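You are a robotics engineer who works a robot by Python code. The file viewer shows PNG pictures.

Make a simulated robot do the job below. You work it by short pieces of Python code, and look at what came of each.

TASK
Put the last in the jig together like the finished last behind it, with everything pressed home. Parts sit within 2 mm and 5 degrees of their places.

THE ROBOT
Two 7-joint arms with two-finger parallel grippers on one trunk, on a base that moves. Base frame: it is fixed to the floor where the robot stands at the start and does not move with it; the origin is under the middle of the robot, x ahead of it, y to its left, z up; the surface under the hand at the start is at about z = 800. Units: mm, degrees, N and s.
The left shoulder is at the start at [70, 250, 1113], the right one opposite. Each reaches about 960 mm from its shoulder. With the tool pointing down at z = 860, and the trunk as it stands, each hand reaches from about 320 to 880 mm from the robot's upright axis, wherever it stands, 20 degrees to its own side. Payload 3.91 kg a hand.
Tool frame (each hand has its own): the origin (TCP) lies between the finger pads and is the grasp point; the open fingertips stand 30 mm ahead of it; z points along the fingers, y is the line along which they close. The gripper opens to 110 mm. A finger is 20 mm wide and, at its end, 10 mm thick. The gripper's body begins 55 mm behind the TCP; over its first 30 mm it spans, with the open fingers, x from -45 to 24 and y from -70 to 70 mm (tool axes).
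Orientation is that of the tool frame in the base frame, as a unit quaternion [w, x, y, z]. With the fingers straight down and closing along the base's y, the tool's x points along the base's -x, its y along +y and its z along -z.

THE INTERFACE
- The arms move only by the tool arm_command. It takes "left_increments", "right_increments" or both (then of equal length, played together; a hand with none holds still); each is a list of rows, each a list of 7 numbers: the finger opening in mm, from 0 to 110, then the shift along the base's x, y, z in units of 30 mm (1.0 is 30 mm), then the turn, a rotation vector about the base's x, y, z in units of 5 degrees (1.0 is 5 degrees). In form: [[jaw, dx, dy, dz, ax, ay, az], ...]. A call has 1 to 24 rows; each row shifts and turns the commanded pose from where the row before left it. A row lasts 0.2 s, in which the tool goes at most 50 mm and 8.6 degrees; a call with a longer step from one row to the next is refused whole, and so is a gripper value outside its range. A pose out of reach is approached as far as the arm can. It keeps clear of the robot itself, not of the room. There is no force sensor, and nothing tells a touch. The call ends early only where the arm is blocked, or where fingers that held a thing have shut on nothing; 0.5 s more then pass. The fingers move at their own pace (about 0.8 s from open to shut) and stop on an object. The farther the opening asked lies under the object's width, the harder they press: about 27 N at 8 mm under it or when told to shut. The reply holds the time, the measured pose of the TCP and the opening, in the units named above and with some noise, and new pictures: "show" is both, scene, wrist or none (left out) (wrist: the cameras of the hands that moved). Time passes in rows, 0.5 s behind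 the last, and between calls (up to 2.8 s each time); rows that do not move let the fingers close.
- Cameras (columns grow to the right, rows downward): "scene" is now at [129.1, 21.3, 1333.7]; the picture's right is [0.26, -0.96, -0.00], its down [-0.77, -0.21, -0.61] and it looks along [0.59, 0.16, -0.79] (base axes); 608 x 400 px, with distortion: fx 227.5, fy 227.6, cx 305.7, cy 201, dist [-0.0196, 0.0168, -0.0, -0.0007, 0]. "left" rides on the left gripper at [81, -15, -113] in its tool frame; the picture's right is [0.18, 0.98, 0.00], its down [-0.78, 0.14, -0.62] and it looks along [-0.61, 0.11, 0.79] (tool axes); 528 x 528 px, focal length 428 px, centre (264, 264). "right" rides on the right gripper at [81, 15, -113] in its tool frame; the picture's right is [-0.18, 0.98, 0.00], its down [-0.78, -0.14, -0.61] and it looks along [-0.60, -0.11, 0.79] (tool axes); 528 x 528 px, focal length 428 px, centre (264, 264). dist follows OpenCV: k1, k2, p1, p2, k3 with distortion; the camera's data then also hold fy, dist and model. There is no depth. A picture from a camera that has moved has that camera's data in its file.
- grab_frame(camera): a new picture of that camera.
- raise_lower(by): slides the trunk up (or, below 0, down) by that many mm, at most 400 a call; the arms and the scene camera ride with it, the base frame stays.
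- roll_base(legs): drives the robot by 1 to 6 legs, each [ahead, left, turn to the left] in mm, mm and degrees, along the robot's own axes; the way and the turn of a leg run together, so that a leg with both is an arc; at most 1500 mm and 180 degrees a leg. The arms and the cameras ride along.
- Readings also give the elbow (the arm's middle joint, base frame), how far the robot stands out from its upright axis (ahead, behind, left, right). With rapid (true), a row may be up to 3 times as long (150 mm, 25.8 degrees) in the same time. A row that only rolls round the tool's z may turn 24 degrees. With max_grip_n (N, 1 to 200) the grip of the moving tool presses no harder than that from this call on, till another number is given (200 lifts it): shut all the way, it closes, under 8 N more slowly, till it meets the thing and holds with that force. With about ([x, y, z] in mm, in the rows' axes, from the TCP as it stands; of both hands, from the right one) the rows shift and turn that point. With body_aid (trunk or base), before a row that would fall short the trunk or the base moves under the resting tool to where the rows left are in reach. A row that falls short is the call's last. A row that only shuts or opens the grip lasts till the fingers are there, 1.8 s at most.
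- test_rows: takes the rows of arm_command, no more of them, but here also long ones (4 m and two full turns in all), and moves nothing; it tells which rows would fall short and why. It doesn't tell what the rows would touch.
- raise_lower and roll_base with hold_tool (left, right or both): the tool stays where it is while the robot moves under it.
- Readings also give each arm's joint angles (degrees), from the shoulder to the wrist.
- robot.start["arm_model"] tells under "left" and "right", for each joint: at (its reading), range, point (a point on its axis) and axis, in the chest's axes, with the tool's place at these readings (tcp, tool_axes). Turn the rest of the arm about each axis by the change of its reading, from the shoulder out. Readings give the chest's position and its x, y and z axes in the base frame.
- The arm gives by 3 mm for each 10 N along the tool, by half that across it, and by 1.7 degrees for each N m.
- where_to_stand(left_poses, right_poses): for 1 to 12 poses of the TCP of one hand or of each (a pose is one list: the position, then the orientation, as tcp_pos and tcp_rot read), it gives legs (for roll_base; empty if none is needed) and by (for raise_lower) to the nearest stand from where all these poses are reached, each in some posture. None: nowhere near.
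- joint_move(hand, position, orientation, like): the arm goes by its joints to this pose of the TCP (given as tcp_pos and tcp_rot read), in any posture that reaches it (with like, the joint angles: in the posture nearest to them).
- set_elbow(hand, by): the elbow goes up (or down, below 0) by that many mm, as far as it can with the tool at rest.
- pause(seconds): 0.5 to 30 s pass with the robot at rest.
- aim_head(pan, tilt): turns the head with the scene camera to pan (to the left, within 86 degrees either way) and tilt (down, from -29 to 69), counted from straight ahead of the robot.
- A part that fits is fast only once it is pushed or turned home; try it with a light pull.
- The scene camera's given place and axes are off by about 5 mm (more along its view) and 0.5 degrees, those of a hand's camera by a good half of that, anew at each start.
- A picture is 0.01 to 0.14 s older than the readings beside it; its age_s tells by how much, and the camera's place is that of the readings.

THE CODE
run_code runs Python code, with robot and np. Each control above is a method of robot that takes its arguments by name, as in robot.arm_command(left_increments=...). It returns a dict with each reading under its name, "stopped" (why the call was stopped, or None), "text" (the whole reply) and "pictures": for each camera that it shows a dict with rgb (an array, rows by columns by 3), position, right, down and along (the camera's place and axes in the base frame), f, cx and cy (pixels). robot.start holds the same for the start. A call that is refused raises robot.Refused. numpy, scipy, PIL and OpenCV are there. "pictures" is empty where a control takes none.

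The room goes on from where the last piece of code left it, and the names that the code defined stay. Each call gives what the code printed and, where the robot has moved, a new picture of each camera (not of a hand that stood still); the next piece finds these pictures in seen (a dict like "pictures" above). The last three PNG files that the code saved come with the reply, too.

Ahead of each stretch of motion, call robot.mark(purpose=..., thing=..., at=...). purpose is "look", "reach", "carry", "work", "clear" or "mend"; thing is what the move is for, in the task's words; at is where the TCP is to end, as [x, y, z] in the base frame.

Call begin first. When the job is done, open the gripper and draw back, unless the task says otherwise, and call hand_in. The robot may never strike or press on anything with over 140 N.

Request:
begin()

```text
The code runs in /workdir/runs/start0.
t: 0.0
left_tcp_pos: [496.4, 341.9, 1157.0]
left_tcp_rot: [-0.001, 0.0, 1.0, -0.001]
left_finger_gap: 109.7
left_joint angles: [108.8, 60.6, -76.5, 106.7, 108.9, -115.2, 51.5]
left_elbow: [268.3, 589.7, 1186.2]
right_tcp_pos: [484.5, -126.3, 1147.6]
right_tcp_rot: [0.0, 0.0, 1.0, -0.001]
right_finger_gap: 110.0
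right_joint angles: [98.9, 33.0, -65.1, 108.4, -72.2, 115.2, -98.9]
right_elbow: [409.1, -455.6, 1175.0]
trunk travel left (down, up): [-548.0, 392.0]
robot x, y, heading: [2.3, -3.1, -0.1]
stands out: [553.0, 290.0, 668.0, 531.0]
chest position: [3.7, 0.6, 1113.2]
chest axes: [[1.0, 0.0, -0.0037], [0.0, 1.0, -0.0008], [0.0037, 0.0008, 1.0]]
head pan, tilt: [15.3, 52.4]
at 0 s; pictures: scene, right, left
```

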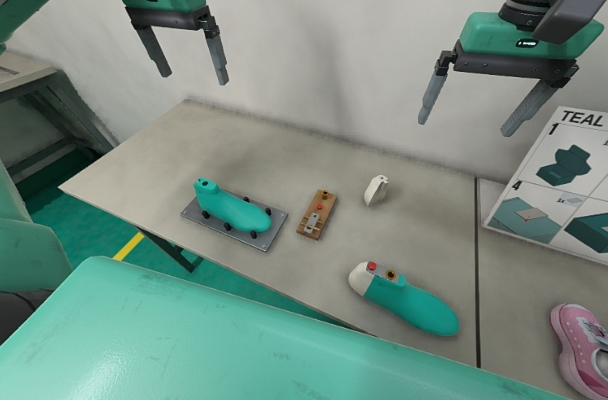

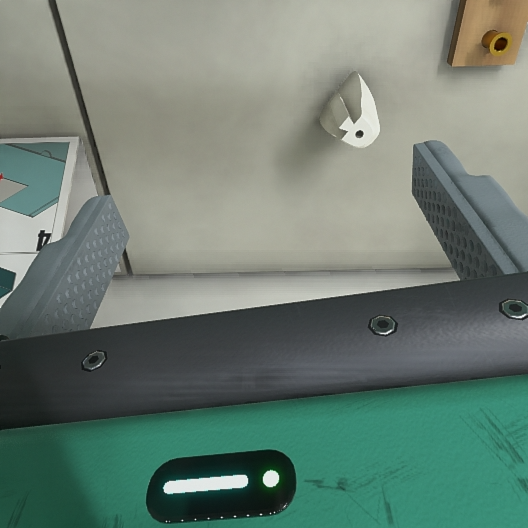

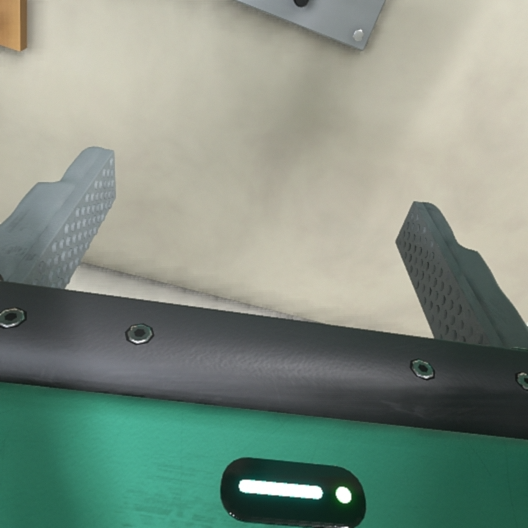

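```python
import cv2, json
from PIL import Image
print(robot.start.keys())
print(robot.start['text'])
print(robot.start['arm_model'])
def save(img,name): Image.fromarray(img).save(name)
def crop(p,x0,y0,x1,y1,s,name):
    im=p['rgb'] if isinstance(p,dict) else p
    c=cv2.resize(im[y0:y1,x0:x1],None,fx=s,fy=s,interpolation=cv2.INTER_CUBIC)
    save(c,name)
P0=robot.start['pictures']
for k,v in P0.items(): print(k,{a:b for a,b in v.items() if a!='rgb'})
crop(P0['scene'],170,160,410,280,5,'a.png')
crop(P0['scene'],330,230,480,350,6,'b.png')
crop(P0['scene'],470,90,608,280,5,'c.png')
```

```text
dict_keys(['stopped', 'text', 't', 'left_tcp_pos', 'left_tcp_rot', 'left_finger_gap', 'left_joint angles', 'left_elbow', 'right_tcp_pos', 'right_tcp_rot', 'right_finger_gap', 'right_joint angles', 'right_elbow', 'trunk travel left (down, up)', 'robot x, y, heading', 'stands out', 'chest position', 'chest axes', 'head pan, tilt', 'pictures', 'arm_model'])
t: 0.0
left_tcp_pos: [496.4, 341.9, 1157.0]
left_tcp_rot: [-0.001, 0.0, 1.0, -0.001]
left_finger_gap: 109.7
left_joint angles: [108.8, 60.6, -76.5, 106.7, 108.9, -115.2, 51.5]
left_elbow: [268.3, 589.7, 1186.2]
right_tcp_pos: [484.5, -126.3, 1147.6]
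right_tcp_rot: [0.0, 0.0, 1.0, -0.001]
right_finger_gap: 110.0
right_joint angles: [98.9, 33.0, -65.1, 108.4, -72.2, 115.2, -98.9]
right_elbow: [409.1, -455.6, 1175.0]
trunk travel left (down, up): [-548.0, 392.0]
robot x, y, heading: [2.3, -3.1, -0.1]
stands out: [553.0, 290.0, 668.0, 531.0]
chest position: [3.7, 0.6, 1113.2]
chest axes: [[1.0, 0.0, -0.0037], [0.0, 1.0, -0.0008], [0.0037, 0.0008, 1.0]]
head pan, tilt: [15.3, 52.4]
{'left': {'at': [108.83, 60.63, -76.5, 106.71, 108.86, -115.24, 51.47], 'range': [[-66.0, 170.0], [-23.0, 147.0], [-147.0, 147.0], [2.0, 144.0], [-164.0, 164.0], [-115.0, 115.0], [-172.0, 172.0]], 'point': [[65.9, 173.6, 0.7], [65.9, 249.2, 0.8], [121.5, 353.7, 20.0], [265.9, 588.1, 75.0], [345.3, 518.3, 131.8], [486.5, 340.2, 239.9], [486.8, 340.2, 184.9]], 'axis': [[0.0, -1.0, -0.0008], [-0.3262, -0.0007, 0.9453], [-0.4637, -0.8713, -0.1607], [0.5096, -0.1139, -0.8529], [-0.5609, 0.7077, -0.4296], [-0.7822, -0.623, -0.005], [-0.0061, -0.0004, 1.0]], 'slides': [False, False, False, False, False, False, False], 'tcp': [487.6, 340.3, 49.9], 'tool_axes': [[-1.0, -0.0001, -0.0061], [-0.0001, 1.0, 0.0004], [0.0061, 0.0004, -1.0]]}, 'right': {'at': [98.94, 33.0, -65.14, 108.42, -72.22, 115.17, -98.92], 'range': [[-66.0, 170.0], [-23.0, 147.0], [-147.0, 147.0], [2.0, 144.0], [-164.0, 164.0], [-115.0, 115.0], [-172.0, 172.0]], 'point': [[65.9, -175.2, 0.4], [65.9, -250.8, 0.4], [165.3, -316.2, 16.3], [405.5, -453.5, 63.4], [440.2, -353.2, 119.6], [474.9, -128.3, 227.0], [475.3, -128.3, 172.0]], 'axis': [[0.0, -1.0, -0.0008], [0.159, 0.0008, -0.9873], [0.828, -0.5447, 0.1329], [-0.3702, -0.3532, 0.8592], [0.1379, 0.8938, 0.4268], [-0.9878, 0.1554, -0.0063], [0.0065, 0.0007, -1.0]], 'slides': [False, False, False, False, False, False, False], 'tcp': [476.2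, -128.2, 37.0], 'tool_axes': [[-1.0, 0.0003, -0.0065], [0.0003, 1.0, 0.0007], [0.0065, 0.0007, -1.0]]}}
scene {'position': array([ 129.1,   21.3, 1333.7]), 'right': array([ 2.641e-01, -9.645e-01, -2.000e-04]), 'down': array([-0.7662, -0.2097, -0.6075]), 'along': array([ 0.5859,  0.1606, -0.7943]), 'f': 227.5, 'cx': 305.7, 'cy': 201.0, 'fy': 227.6, 'dist': array([-0.0196,  0.0168, -0.    , -0.0007,  0.    ]), 'model': 'radial', 'age_s': 0.035}
right {'position': array([ 403.8, -111.2, 1258.6]), 'right': array([ 0.1796,  0.9837, -0.0024]), 'down': array([ 0.7761, -0.1402,  0.6149]), 'along': array([ 0.6045, -0.1123, -0.7886]), 'f': 428.3, 'cx': 264.0, 'cy': 264.0, 'age_s': 0.046}
left {'position': array([ 417.4,  329.6, 1271.2]), 'right': array([-1.787e-01,  9.839e-01,  1.000e-04]), 'down': array([0.7765, 0.141 , 0.6141]), 'along': array([ 0.6042,  0.1098, -0.7893]), 'f': 428.3, 'cx': 264.0, 'cy': 264.0, 'age_s': 0.021}
at 0 s; pictures: a.png, b.png, c.png
```

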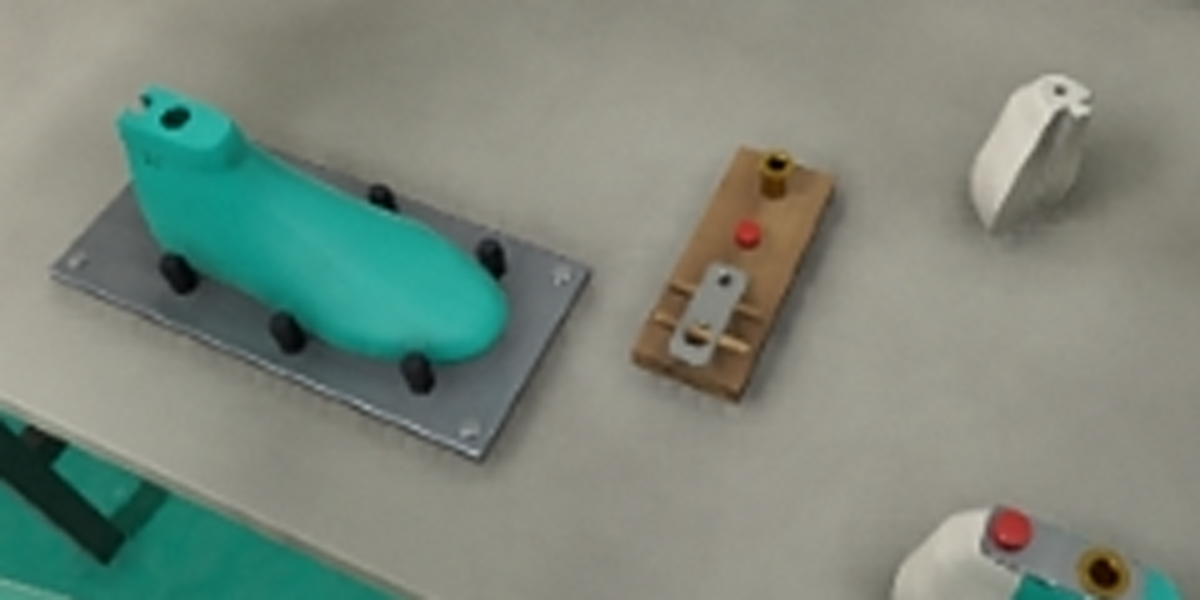

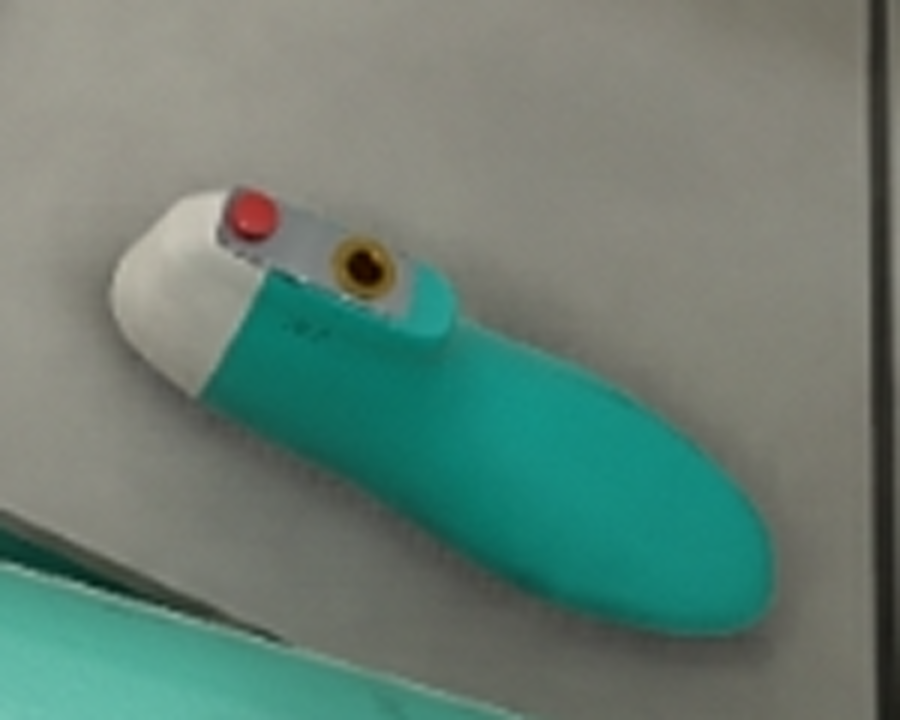

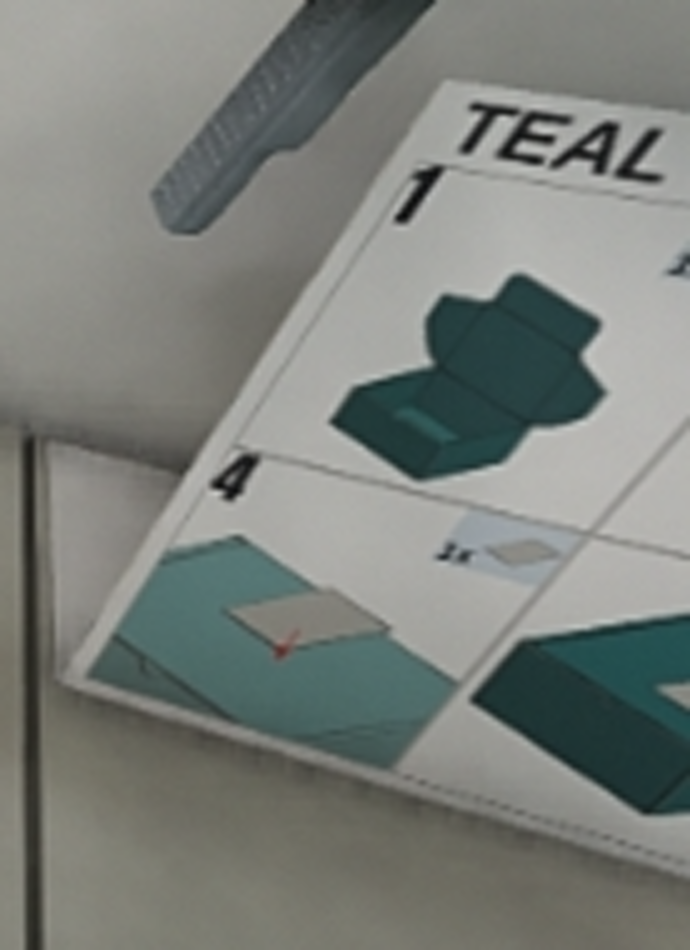

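```python
from scipy.spatial.transform import Rotation as Rot
def ray(p,u,v):
    fx=p['f']; fy=p.get('fy',fx)
    if 'dist' in p and p['dist'] is not None:
        K=np.array([[fx,0,p['cx']],[0,fy,p['cy']],[0,0,1]])
        x,y=cv2.undistortPoints(np.array([[[u,v]]],float),K,np.array(p['dist'],float))[0,0]
    else: x=(u-p['cx'])/fx; y=(v-p['cy'])/fy
    d=np.array(p['along'])+x*np.array(p['right'])+y*np.array(p['down'])
    return np.array(p['position'],float), d/np.linalg.norm(d)
def onz(p,u,v,z):
    o,d=ray(p,u,v); return o+d*(z-o[2])/d[2]
def proj(p,X):
    X=np.atleast_2d(np.array(X,float))-p['position']
    z=X@p['along']; x=X@p['right']/z; y=X@p['down']/z
    if 'dist' in p and p['dist'] is not None:
        k1,k2,p1,p2,k3=p['dist']; r2=x*x+y*y; s=1+k1*r2+k2*r2**2+k3*r2**3
        x,y=x*s+2*p1*x*y+p2*(r2+2*x*x), y*s+p1*(r2+2*y*y)+2*p2*x*y
    return np.stack([p['cx']+p['f']*x,p['cy']+p.get('fy',p['f'])*y],1)
def tri(obs):
    A=np.zeros((3,3));b=np.zeros(3)
    for p,u,v in obs:
        o,d=ray(p,u,v); M=np.eye(3)-np.outer(d,d); A+=M;b+=M@o
    X=np.linalg.solve(A,b)
    return X,[np.round(proj(p,X)[0]-[u,v],1) for p,u,v in obs]
np.set_printoptions(precision=2,suppress=True)
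def avg(cam,n=8):
    L=[robot.grab_frame(camera=cam)['pictures'][cam] for i in range(n)]
    p=dict(L[-1]); p['rgb']=np.clip(np.mean([l['rgb'] for l in L],0)+0.5,0,255).astype(np.uint8)
    for k in ['position','right','down','along']: p[k]=np.mean([l[k] for l in L],0)
    return p
S0=avg('scene');R0=avg('right');L0=avg('left')
print(S0['position'],R0['position'],L0['position'])
for n,(u,v) in dict(jig1=(180.5,214),jig2=(266,251.5),jig3=(288,213.5),tray1=(296.5,231),tray2=(317.5,239.5),tray3=(336.5,195),tray4=(318.5,189.5),heel=(372,201),tedge1=(59,187),tedge2=(186,99),tedge3=(355,331),tedge4=(477,176)).items():
    print(n,onz(S0,u,v,800))
print(tri([(S0,381.5,177.7),(R0,359.5,134)]))
print(tri([(S0,324.7,192.2),(R0,500,43)]))
for z in (860,880,900):
    print(z,onz(S0,204.7,183.1,z),onz(S0,371.8,265.5,z),onz(S0,390.4,274,z))
crop(S0,170,160,410,280,5,'a.png')
crop(R0,300,50,400,170,8,'b.png')
crop(R0,428,0,528,100,8,'c.png')
```

```text
[ 129.1   21.3 1333.7] [ 403.8 -111.2 1258.6] [ 417.4  329.6 1271.2]
jig1 [384.13 459.79 800.  ]
jig2 [341.36 183.54 800.  ]
jig3 [466.52 165.82 800.  ]
tray1 [418.53 126.26 800.  ]
tray2 [408.65  65.93 800.  ]
tray3 [569.26  45.62 800.  ]
tray4 [576.05 103.02 800.  ]
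heel [574.57 -60.06 800.  ]
tedge1 [373.99 879.46 800.  ]
tedge2 [940.37 805.13 800.  ]
tedge3 [224.12 -58.16 800.  ]
tedge4 [ 768.25 -380.7   800.  ]
(array([543.75, -58.29, 928.46]), [array([0.8, 0.8]), array([3. , 1.4])])
(array([514.22,  71.71, 863.92]), [array([0.9, 1.2]), array([4.5, 2.2])])
860 [464.74 406.16 860.  ] [347.11 -67.   860.  ] [ 338.61 -106.81  860.  ]
880 [450.57 389.91 880.  ] [337.91 -63.27 880.  ] [ 329.76 -101.4   880.  ]
900 [436.4  373.66 900.  ] [328.7  -59.54 900.  ] [320.92 -95.99 900.  ]
at 0 s; pictures: a.png, b.png, c.png
```

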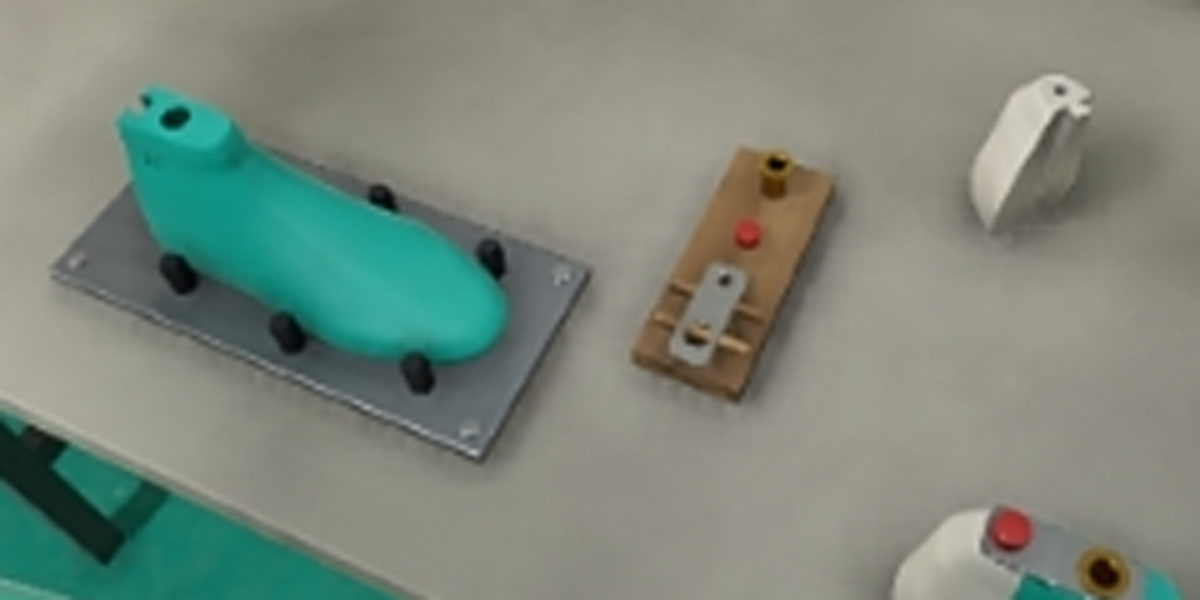

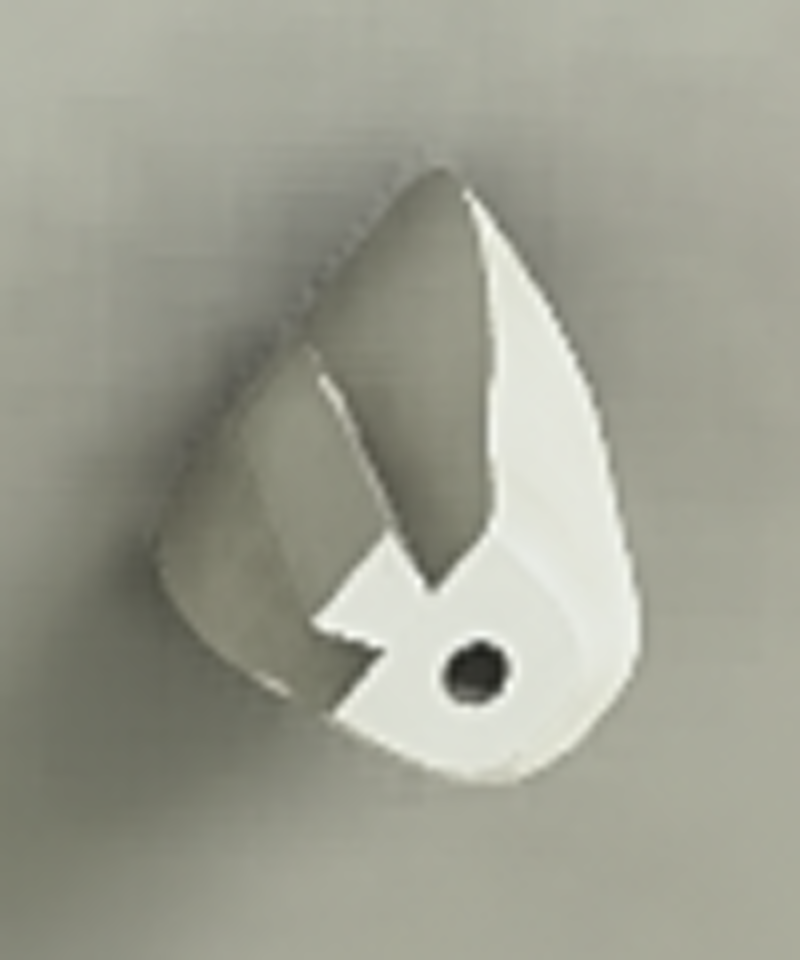

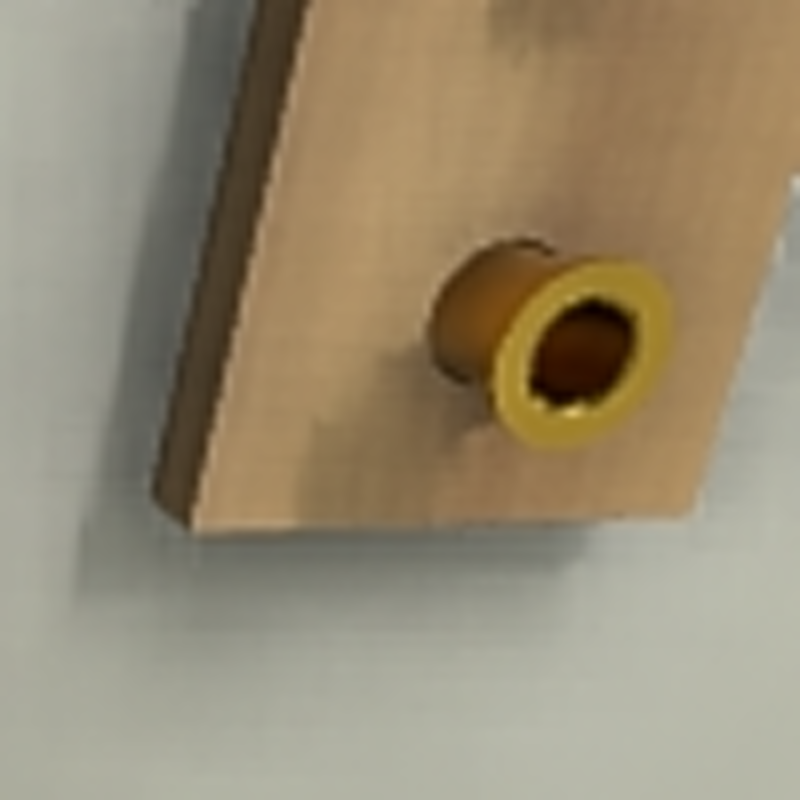

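```python
a=robot.grab_frame(camera='right');b=robot.grab_frame(camera='right')
print(a['text']); print(np.std(a['pictures']['right']['rgb'].astype(float)-b['pictures']['right']['rgb']))
print('tray far right top',tri([(S0,336.5,195),(R0,451.8,65.8)]))
print('tray far left top',tri([(S0,318.3,189.2),(R0,514.3,64.2),(L0,21,50)]), tri([(R0,514.3,64.2),(L0,21,50)]))
print('jig screw',tri([(S0,282,214.3),(L0,358.5,35.5)]))
print('heel hole',tri([(S0,381.4,177.6),(R0,359.0,133.7)]))
f=lambda x,y:(300+(x+.5)/8-.5,50+(y+.5)/8-.5)
for z in (905,915,925):
    pts={n:onz(R0,*f(*q),z) for n,q in dict(hole=(476,673),d1=(390,530),d2=(312,626),n1=(432,594),n2=(386,652),c1=(493,522),c2=(332,717),back=(560,740)).items()}
    print(z,pts); d=pts['c1']-pts['c2']; print(np.linalg.norm(d),np.degrees(np.arctan2(d[1],d[0])), np.linalg.norm(pts['d1']-pts['d2']))
for z in (800,810,820): print(z,onz(R0,*f(440,165),z),onz(R0,*f(155,560),z),onz(R0,*f(305,340),z),onz(R0,*f(238,425),z))
def Rdown(yaw): return Rot.from_euler('z',yaw,degrees=True)*Rot.from_quat([0,1,0,0])
def q_of(R): x,y,z,w=R.as_quat(); return [float(w),float(x),float(y),float(z)]
def R_of(q): return Rot.from_quat([q[1],q[2],q[3],q[0]])
poses=[[548,-58,920]+q_of(Rdown(45)),[430,390,1040]+q_of(Rdown(81)),[430,390,930]+q_of(Rdown(81)),[430,90,850]+q_of(Rdown(-8)),[520,72,870]+q_of(Rdown(60))]
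print(robot.where_to_stand(right_poses=poses)['text'])
print(robot.where_to_stand(left_poses=poses)['text'])
crop(S0,185,170,235,220,16,'a.png')
crop(S0,355,168,400,213,16,'b.png')
crop(S0,290,183,345,245,14,'c.png')
```

```text
taken
2.040814201492952
tray far right top (array([531.49,  40.87, 842.31]), [array([0.8, 1. ]), array([3.5, 1.7])])
tray far left top (array([552.24, 106.59, 816.05]), [array([-2.6,  2.5]), array([-0.1,  6. ]), array([-7.6,  1.8])]) (array([550.61, 110.21, 807.29]), [array([-0.1,  1.2]), array([ 0. , -1.3])])
jig screw (array([506.8 , 330.91, 718.29]), [array([-35.8,  -7.5]), array([-107.4,   -7.2])])
heel hole (array([543.63, -58.33, 928.55]), [array([0.9, 0.9]), array([3.5, 1.6])])
905 {'hole': array([551.67, -57.34, 905.  ]), 'd1': array([534.86, -65.37, 905.  ]), 'd2': array([543.51, -74.02, 905.  ]), 'n1': array([542.34, -61.47, 905.  ]), 'n2': array([547.69, -66.56, 905.  ]), 'c1': array([535.93, -54.9 , 905.  ]), 'c2': array([553.77, -72.65, 905.  ]), 'back': array([560.68, -48.84, 905.  ])}
25.16797666718965 135.13936089084112 12.226462530278505
915 {'hole': array([547.48, -58.86, 915.  ]), 'd1': array([531.16, -66.66, 915.  ]), 'd2': array([539.56, -75.07, 915.  ]), 'n1': array([538.42, -62.87, 915.  ]), 'n2': array([543.62, -67.82, 915.  ]), 'c1': array([532.19, -56.49, 915.  ]), 'c2': array([549.53, -73.74, 915.  ]), 'back': array([556.24, -50.6 , 915.  ])}
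24.456212621171947 135.13936089084137 11.880691531119062
925 {'hole': array([543.3 , -60.39, 925.  ]), 'd1': array([527.45, -67.96, 925.  ]), 'd2': array([535.6 , -76.12, 925.  ]), 'n1': array([534.51, -64.28, 925.  ]), 'n2': array([539.55, -69.08, 925.  ]), 'c1': array([528.46, -58.08, 925.  ]), 'c2': array([545.29, -74.83, 925.  ]), 'back': array([551.81, -52.36, 925.  ])}
23.7444485751541 135.13936089084126 11.5349205319596
800 [528.95 -42.82 800.  ] [572.19 -83.05 800.  ] [547.17 -61.07 800.  ] [556.4  -70.53 800.  ]
810 [526.22 -44.31 810.  ] [568.52 -83.66 810.  ] [544.05 -62.17 810.  ] [553.07 -71.41 810.  ]
820 [523.49 -45.81 820.  ] [564.84 -84.28 820.  ] [540.92 -63.26 820.  ] [549.74 -72.3  820.  ]
legs: [[0.0, 150.0, 0.0]]
by: 0.0
legs: []
by: 0.0
at 0 s; pictures: scene, a.png, b.png, c.png
```

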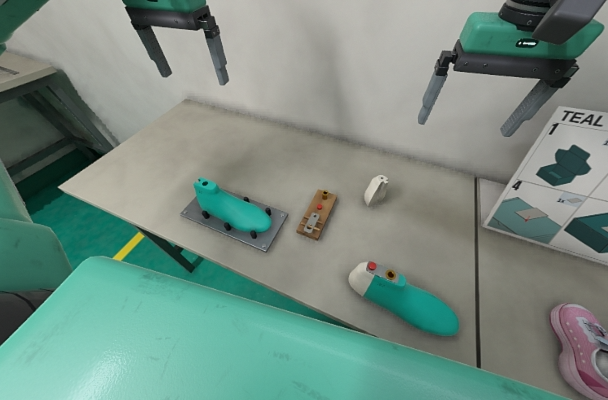

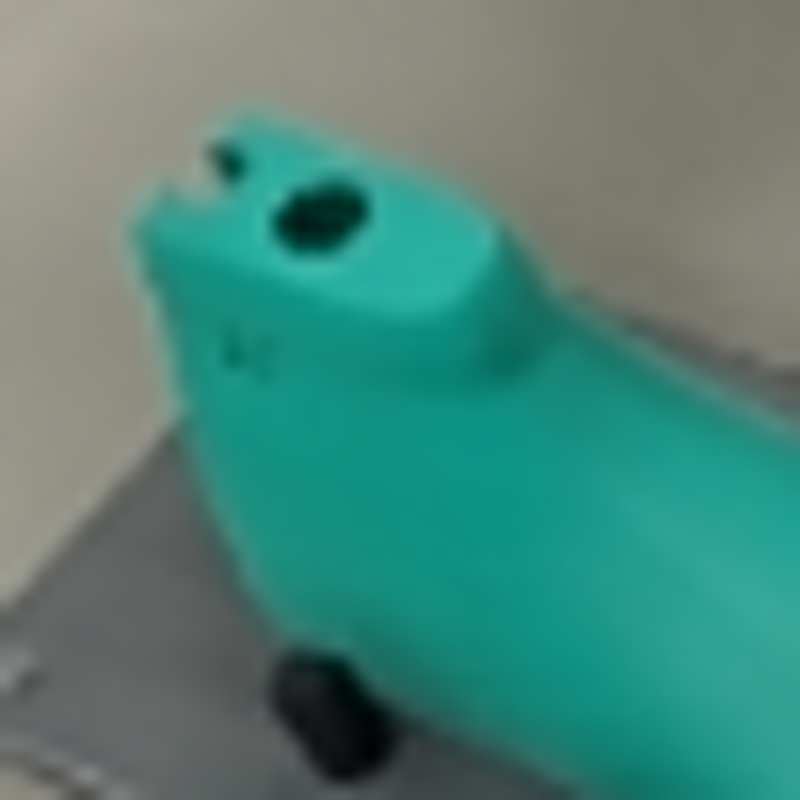

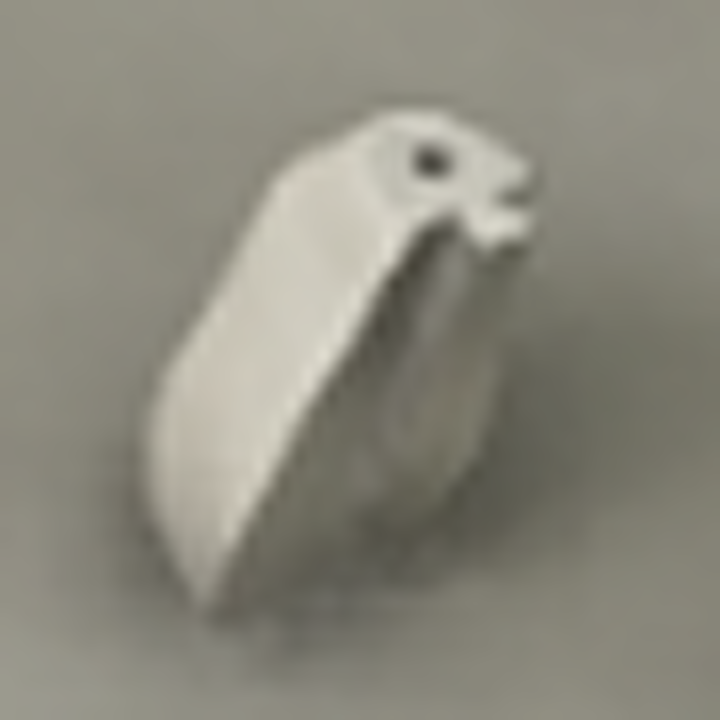

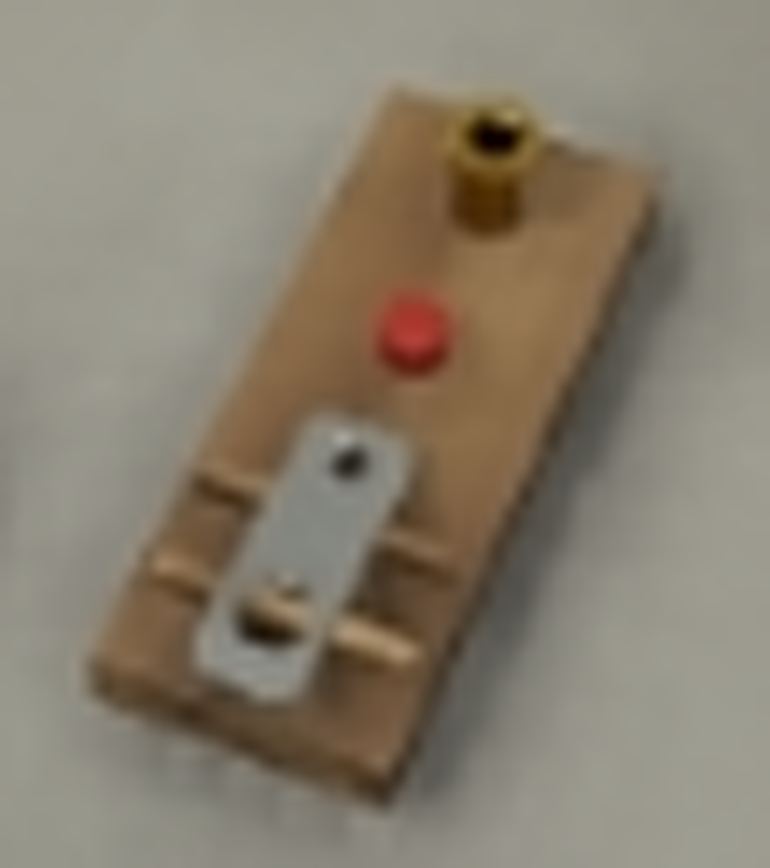

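```python
ST={'last':robot.start}
CMD={h:[np.array(robot.start[h+'_tcp_pos'],float),R_of(robot.start[h+'_tcp_rot']),110.] for h in('left','right')}
def plan(h,pts,jaw=None,vmax=38,wmax=7,n=None,ease=True):
    """pts: list of (pos,R). smooth path through the points"""
    p0,r0,j0=CMD[h]
    P=[p0]+[np.array(p,float) for p,_ in pts]; Rs=[r0]+[r for _,r in pts]
    seg=[max(np.linalg.norm(P[i+1]-P[i])/vmax,np.degrees((Rs[i+1]*Rs[i].inv()).magnitude())/wmax,1e-6) for i in range(len(pts))]
    T=np.r_[0,np.cumsum(seg)]
    if n is None: n=int(np.ceil(T[-1]+(1.3 if ease and T[-1]>1 else 0)))
    w=np.ones(n)
    if ease and n>=3: w[0]=.5;w[-1]=.35
    if ease and n>=5: w[-2]=.85
    s=np.cumsum(w)/w.sum()*T[-1]
    rows=[];pp,rr=p0,r0; j1=j0 if jaw is None else jaw
    for k,t in enumerate(s):
        i=min(np.searchsorted(T,t-1e-9)-1,len(seg)-1); i=max(i,0); a=(t-T[i])/seg[i]
        p=P[i]+a*(P[i+1]-P[i]); r=Rot.from_rotvec(a*(Rs[i+1]*Rs[i].inv()).as_rotvec())*Rs[i]
        rows.append([float(j1)]+[float(x) for x in (p-pp)/30]+[float(x) for x in np.degrees((r*rr.inv()).as_rotvec())/5]); pp,rr=p,r
    return rows,[pp,rr,j1]
def yaw_tilt(R):
    e=(R*Rdown(0).inv()).as_euler('ZYX',degrees=True); return e
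def report(r,h='left'):
    p=np.array(r[h+'_tcp_pos']);R=R_of(r[h+'_tcp_rot'])
    print(h,'t',r['t'],'stopped',r['stopped'],'pos',p,'ypr',yaw_tilt(R),'gap',r[h+'_finger_gap'],'| cmd',CMD[h][0],'meas-cmd',p-CMD[h][0],'rot err',np.degrees((R*CMD[h][1].inv()).as_rotvec()))
def go(pts,jaw=None,h='left',extra={},**k):
    rows,end=plan(h,pts,jaw,**k)
    r=robot.arm_command(**{h+'_increments':rows},**extra); CMD[h]=end; ST['last']=r; report(r,h); return r
V={}
def snap(name,cam='left',n=6):
    p=avg(cam,n); r=ST['last']
    if cam!='scene': p['tcp']=np.array(r[cam+'_tcp_pos']);p['R']=R_of(r[cam+'_tcp_rot']);p['gap']=r[cam+'_finger_gap'];p['cmd']=(CMD[cam][0].copy(),CMD[cam][1])
    V[name]=p; return p
snap('L0')
print(onz(L0,358.5,35.5,806),onz(L0,362,50,806),onz(L0,238,2,806))
rl,el=plan('left',[([535,-35,1075],Rdown(25))])
rr,er=plan('right',[([440,-320,1130],Rdown(0))],n=len(rl))
print(len(rl),robot.test_rows(left_increments=rl,right_increments=rr)['text'])
```

```text
[480.09 434.42 806.  ] [491.81 441.85 806.  ] [473.32 315.15 806.  ]
12 every row is in reach
at 0 s; pictures: scene
```

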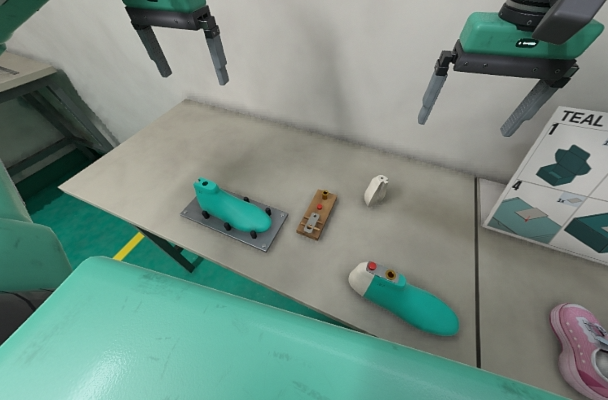

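```python
robot.mark(purpose='reach',thing='heel of the last',at=[550,-58,915])
r=robot.arm_command(left_increments=rl,right_increments=rr); CMD['left']=el;CMD['right']=er;ST['last']=r
report(r);report(r,'right');print(r['text'])
p=snap('H1'); print(proj(p,[551,-57,905]))
```

```text
left t 3.5 stopped None pos [ 533.7  -34.7 1077. ] ypr [24.82  0.09  0.14] gap 109.7 | cmd [ 535.  -35. 1075.] meas-cmd [-1.3  0.3  2. ] rot err [ 0.09  0.14 -0.18]
right t 3.5 stopped None pos [ 439.  -320.  1129.5] ypr [-0.    0.11 -0.11] gap 110.0 | cmd [ 440. -320. 1130.] meas-cmd [-1.   0.  -0.5] rot err [-0.11  0.11  0.  ]
t: 3.5
left_tcp_pos: [533.7, -34.7, 1077.0]
left_tcp_rot: [-0.001, -0.215, 0.977, 0.001]
left_finger_gap: 109.7
left_joint angles: [112.1, 13.7, -94.3, 92.8, 111.5, -90.0, 103.1]
left_elbow: [433.3, 324.8, 1259.8]
right_tcp_pos: [439.0, -320.0, 1129.5]
right_tcp_rot: [-0.001, 0.0, 1.0, -0.001]
right_finger_gap: 110.0
right_joint angles: [112.0, 65.2, -80.9, 119.2, -66.7, 110.2, -121.0]
right_elbow: [238.0, -606.0, 1188.2]
left joints allow a turn about the tool's z of: [280.0, -100.0]
right joints allow a turn about the tool's z of: [300.0, -50.0]
trunk travel left (down, up): [-548.0, 392.0]
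robot x, y, heading: [2.3, -3.1, -0.1]
stands out: [580.0, 290.0, 388.0, 682.0]
chest position: [5.0, -0.6, 1114.3]
chest axes: [[1.0, -0.0001, -0.0036], [0.0001, 1.0, 0.0012], [0.0036, -0.0012, 1.0]]
head pan, tilt: [15.3, 52.4]
[[216.64  91.23]]
at 4 s; pictures: scene, right, left
```

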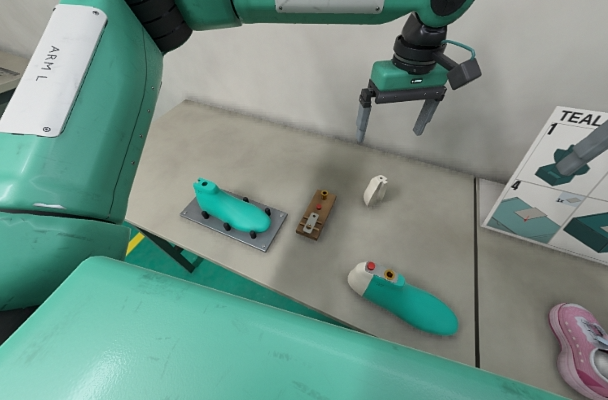

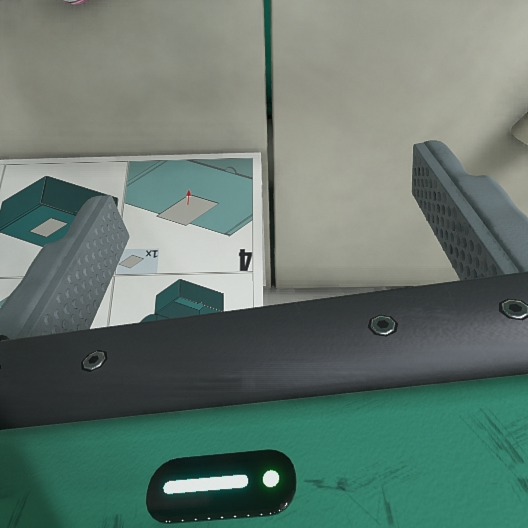

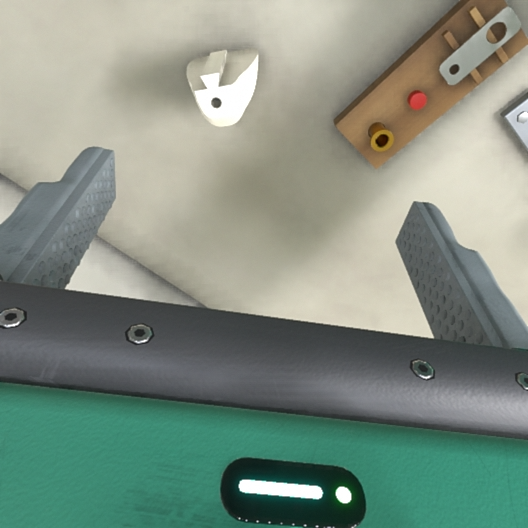

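```python
H1=V['H1']
def zoom(p,x0,y0,x1,y1,s,name,pts=None,gamma=1.0,lines=None,step=10):
    im=p['rgb'] if isinstance(p,dict) else p
    c=cv2.resize(im[y0:y1,x0:x1],None,fx=s,fy=s,interpolation=cv2.INTER_CUBIC)
    if gamma!=1: c=(255*(c/255.)**gamma).astype(np.uint8)
    c=np.ascontiguousarray(c)
    T=lambda u,v:(int(round((u-x0+.5)*s-.5)),int(round((v-y0+.5)*s-.5)))
    for u in range((x0//step+1)*step,x1,step):
        a=T(u,y0)[0]; cv2.line(c,(a,0),(a,8),(0,0,255),1); cv2.putText(c,str(u),(a-12,20),0,.4,(0,0,255),1)
    for v in range((y0//step+1)*step,y1,step):
        a=T(x0,v)[1]; cv2.line(c,(0,a),(8,a),(0,0,255),1); cv2.putText(c,str(v),(10,a+4),0,.4,(0,0,255),1)
    if pts is not None:
        for u,v in pts: cv2.drawMarker(c,T(u,v),(255,0,0),cv2.MARKER_CROSS,9,1)
    if lines is not None:
        for L in lines: cv2.polylines(c,[np.array([T(u,v) for u,v in L],np.int32)],False,(255,0,255),1,cv2.LINE_AA)
    save(c,name)
    return lambda x,y:(x0+(x+.5)/s-.5,y0+(y+.5)/s-.5)
print(tri([(H1,216.3,102.6),(R0,359.0,133.7)]))
print(tri([(H1,382,140),(R0,500.5,43.7)]))
print(tri([(H1,334.5,123),(R0,451.8,65.8)]))
print(tri([(H1,377,167),(R0,514.3,64.2),(L0,21,50)]))
fa=zoom(H1,175,35,275,135,9,'a.png',gamma=3)
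fb=zoom(H1,325,0,528,175,5,'b.png')
for p in (V['L0'],H1):
    Rm=p['R'].as_matrix(); print(Rm.T@(p['position']-p['tcp']), np.round(Rm.T@p['right'],4).tolist(),np.round(Rm.T@p['down'],4).tolist(),np.round(Rm.T@p['along'],4).tolist())
```

```text
(array([575.1 , -48.58, 848.61]), [array([-0.3, -0. ]), array([ 0.2, -0.2])])
(array([528.72,  96.68, 806.09]), [array([-1.4, -1.5]), array([ 2.3, -0.1])])
(array([546.01,  58.05, 787.15]), [array([-0.6, -0.4]), array([ 0.8, -0.2])])
(array([550.26, 111.  , 809.02]), [array([-1. , -1.2]), array([1.6, 1.1]), array([ 0. , -1.1])])
[  79.23  -12.53 -114.02] [0.1787, 0.9839, -0.0017] [-0.7753, 0.1398, -0.6159] [-0.6058, 0.1114, 0.7879]
[  78.89  -12.46 -113.01] [0.1797, 0.9837, 0.0006] [-0.7762, 0.1422, -0.6142] [-0.6043, 0.11, 0.7891]
at 4 s; pictures: a.png, b.png
```

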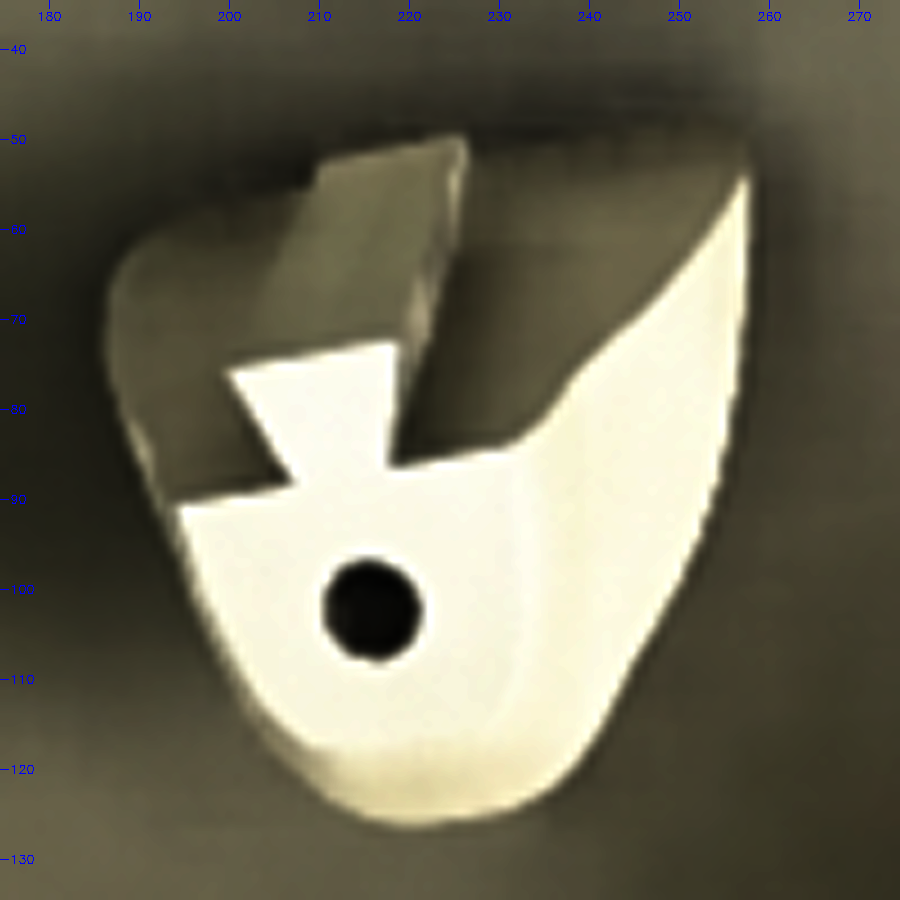

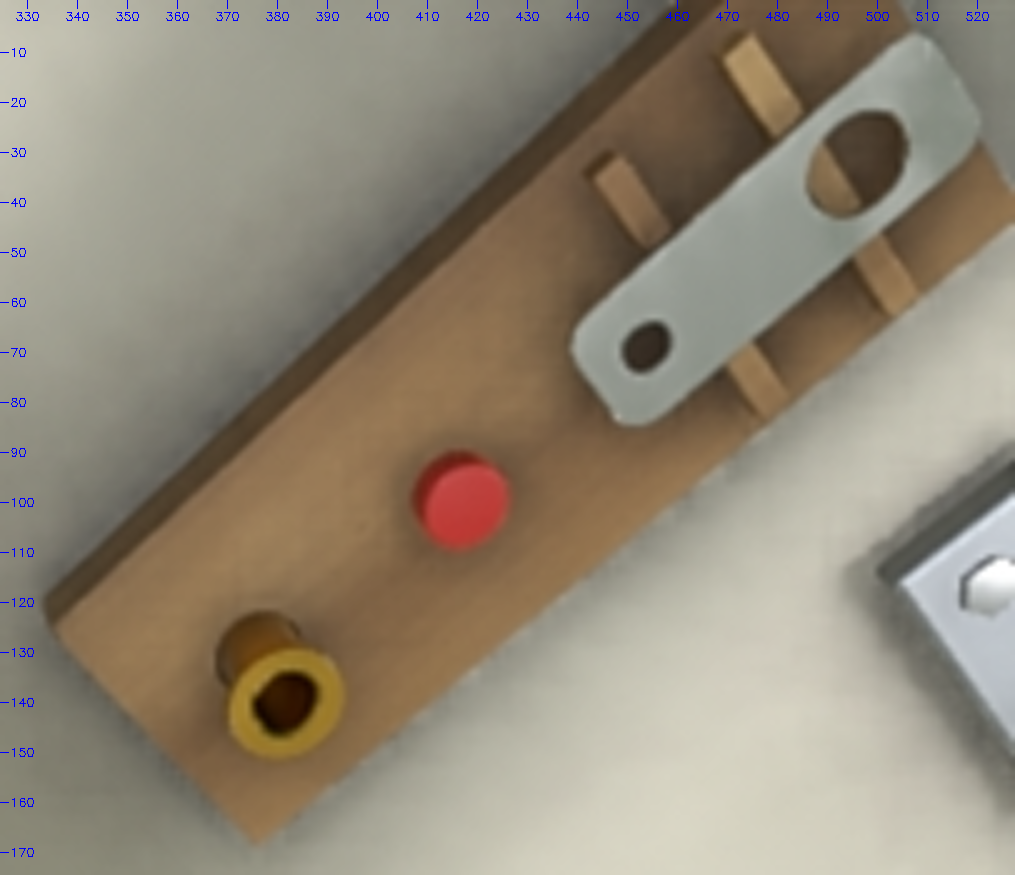

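```python
S1=snap('S1','scene')
print(S1['position'],S1['along'])
print('heel',tri([(H1,215.9,102.2),(S0,381.4,177.6)]),tri([(H1,215.9,102.2),(S0,381.4,177.6),(R0,359.0,133.7)]))
print('thimble',tri([(H1,381.7,140),(S0,324.8,192.4)]))
print('pin',tri([(H1,417.5,100.5),(S0,319.2,206.1)]))
print('plate small',tri([(H1,453.8,68.8),(S0,314.4,215.2)]))
print('tray c',tri([(H1,335.5,124.5),(S0,336.9,195)]))
print('tray c',tri([(H1,376,168.2),(S0,317.4,188.8)]),tri([(H1,376,168.2),(L0,21,50)]))
print('jig screw',tri([(H1,523,116),(S0,282,214.3)]))
for z in (880,890,900):
    pts={n:onz(H1,*fa(*q),z) for n,q in dict(hole=(372,610),d1=(397,341),d2=(226,371),n1=(388,468),n2=(297,486),c1=(520,445),c2=(177,507),back=(400,750)).items()}
    print(z,pts); d=pts['c1']-pts['c2']; print(np.linalg.norm(d),np.degrees(np.arctan2(d[1],d[0])), np.linalg.norm(pts['d1']-pts['d2']))
zoom(L0,0,130,130,300,6,'a.png');zoom(L0,380,190,528,360,6,'b.png');zoom(S1,340,80,460,160,8,'c.png',pts=proj(S1,[H1['tcp']+H1['R'].apply([x,y,30]) for x in(-10,10) for y in(-65,-55,55,65)]))
```

```text
[ 129.    18.6 1334.7] [ 0.59  0.16 -0.79]
heel (array([550.79, -56.19, 924.31]), [array([-0.7, -1.1]), array([-0.2, -0.2])]) (array([548.07, -57.43, 924.51]), [array([-0.1, -6. ]), array([0.2, 0.6]), array([3.9, 4.8])])
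thimble (array([520.98,  74.75, 858.7 ]), [array([0.3, 0.6]), array([0.1, 0.1])])
pin (array([483.55,  81.19, 843.75]), [array([ 0. , -0.1]), array([-0., -0.])])
plate small (array([451.66,  86.22, 843.8 ]), [array([0.1, 0.3]), array([0.1, 0.1])])
tray c (array([536.29,  42.46, 840.07]), [array([0.2, 0.3]), array([0.1, 0.1])])
tray c (array([546.58, 100.2 , 836.14]), [array([0.5, 1.2]), array([0.2, 0.3])]) (array([551.17, 111.71, 810.92]), [array([ 0.3, -0.4]), array([0.1, 0.5])])
jig screw (array([442.03, 172.5 , 827.25]), [array([0.3, 0.8]), array([0.2, 0.2])])
880 {'hole': array([565.09, -51.52, 880.  ]), 'd1': array([546.94, -60.32, 880.  ]), 'd2': array([556.24, -69.82, 880.  ]), 'n1': array([555.2 , -56.08, 880.  ]), 'n2': array([560.39, -61.13, 880.  ]), 'c1': array([547.92, -48.68, 880.  ]), 'c2': array([567.09, -67.94, 880.  ]), 'back': array([573.25, -43.94, 880.  ])}
27.17400178523242 134.86287503596614 13.290849004451657
890 {'hole': array([561.95, -52.42, 890.  ]), 'd1': array([544.38, -60.94, 890.  ]), 'd2': array([553.38, -70.12, 890.  ]), 'n1': array([552.38, -56.83, 890.  ]), 'n2': array([557.39, -61.72, 890.  ]), 'c1': array([545.33, -49.67, 890.  ]), 'c2': array([563.88, -68.3 , 890.  ]), 'back': array([569.84, -45.08, 890.  ])}
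26.297703759265534 134.86287503596608 12.862250197471583
900 {'hole': array([558.8 , -53.31, 900.  ]), 'd1': array([541.82, -61.55, 900.  ]), 'd2': array([550.53, -70.43, 900.  ]), 'n1': array([549.55, -57.58, 900.  ]), 'n2': array([554.4, -62.3, 900. ]), 'c1': array([542.74, -50.65, 900.  ]), 'c2': array([560.67, -68.67, 900.  ]), 'back': array([566.44, -46.22, 900.  ])}
25.421405733298716 134.86287503596617 12.433651390491587
at 4 s; pictures: a.png, b.png, c.png
```

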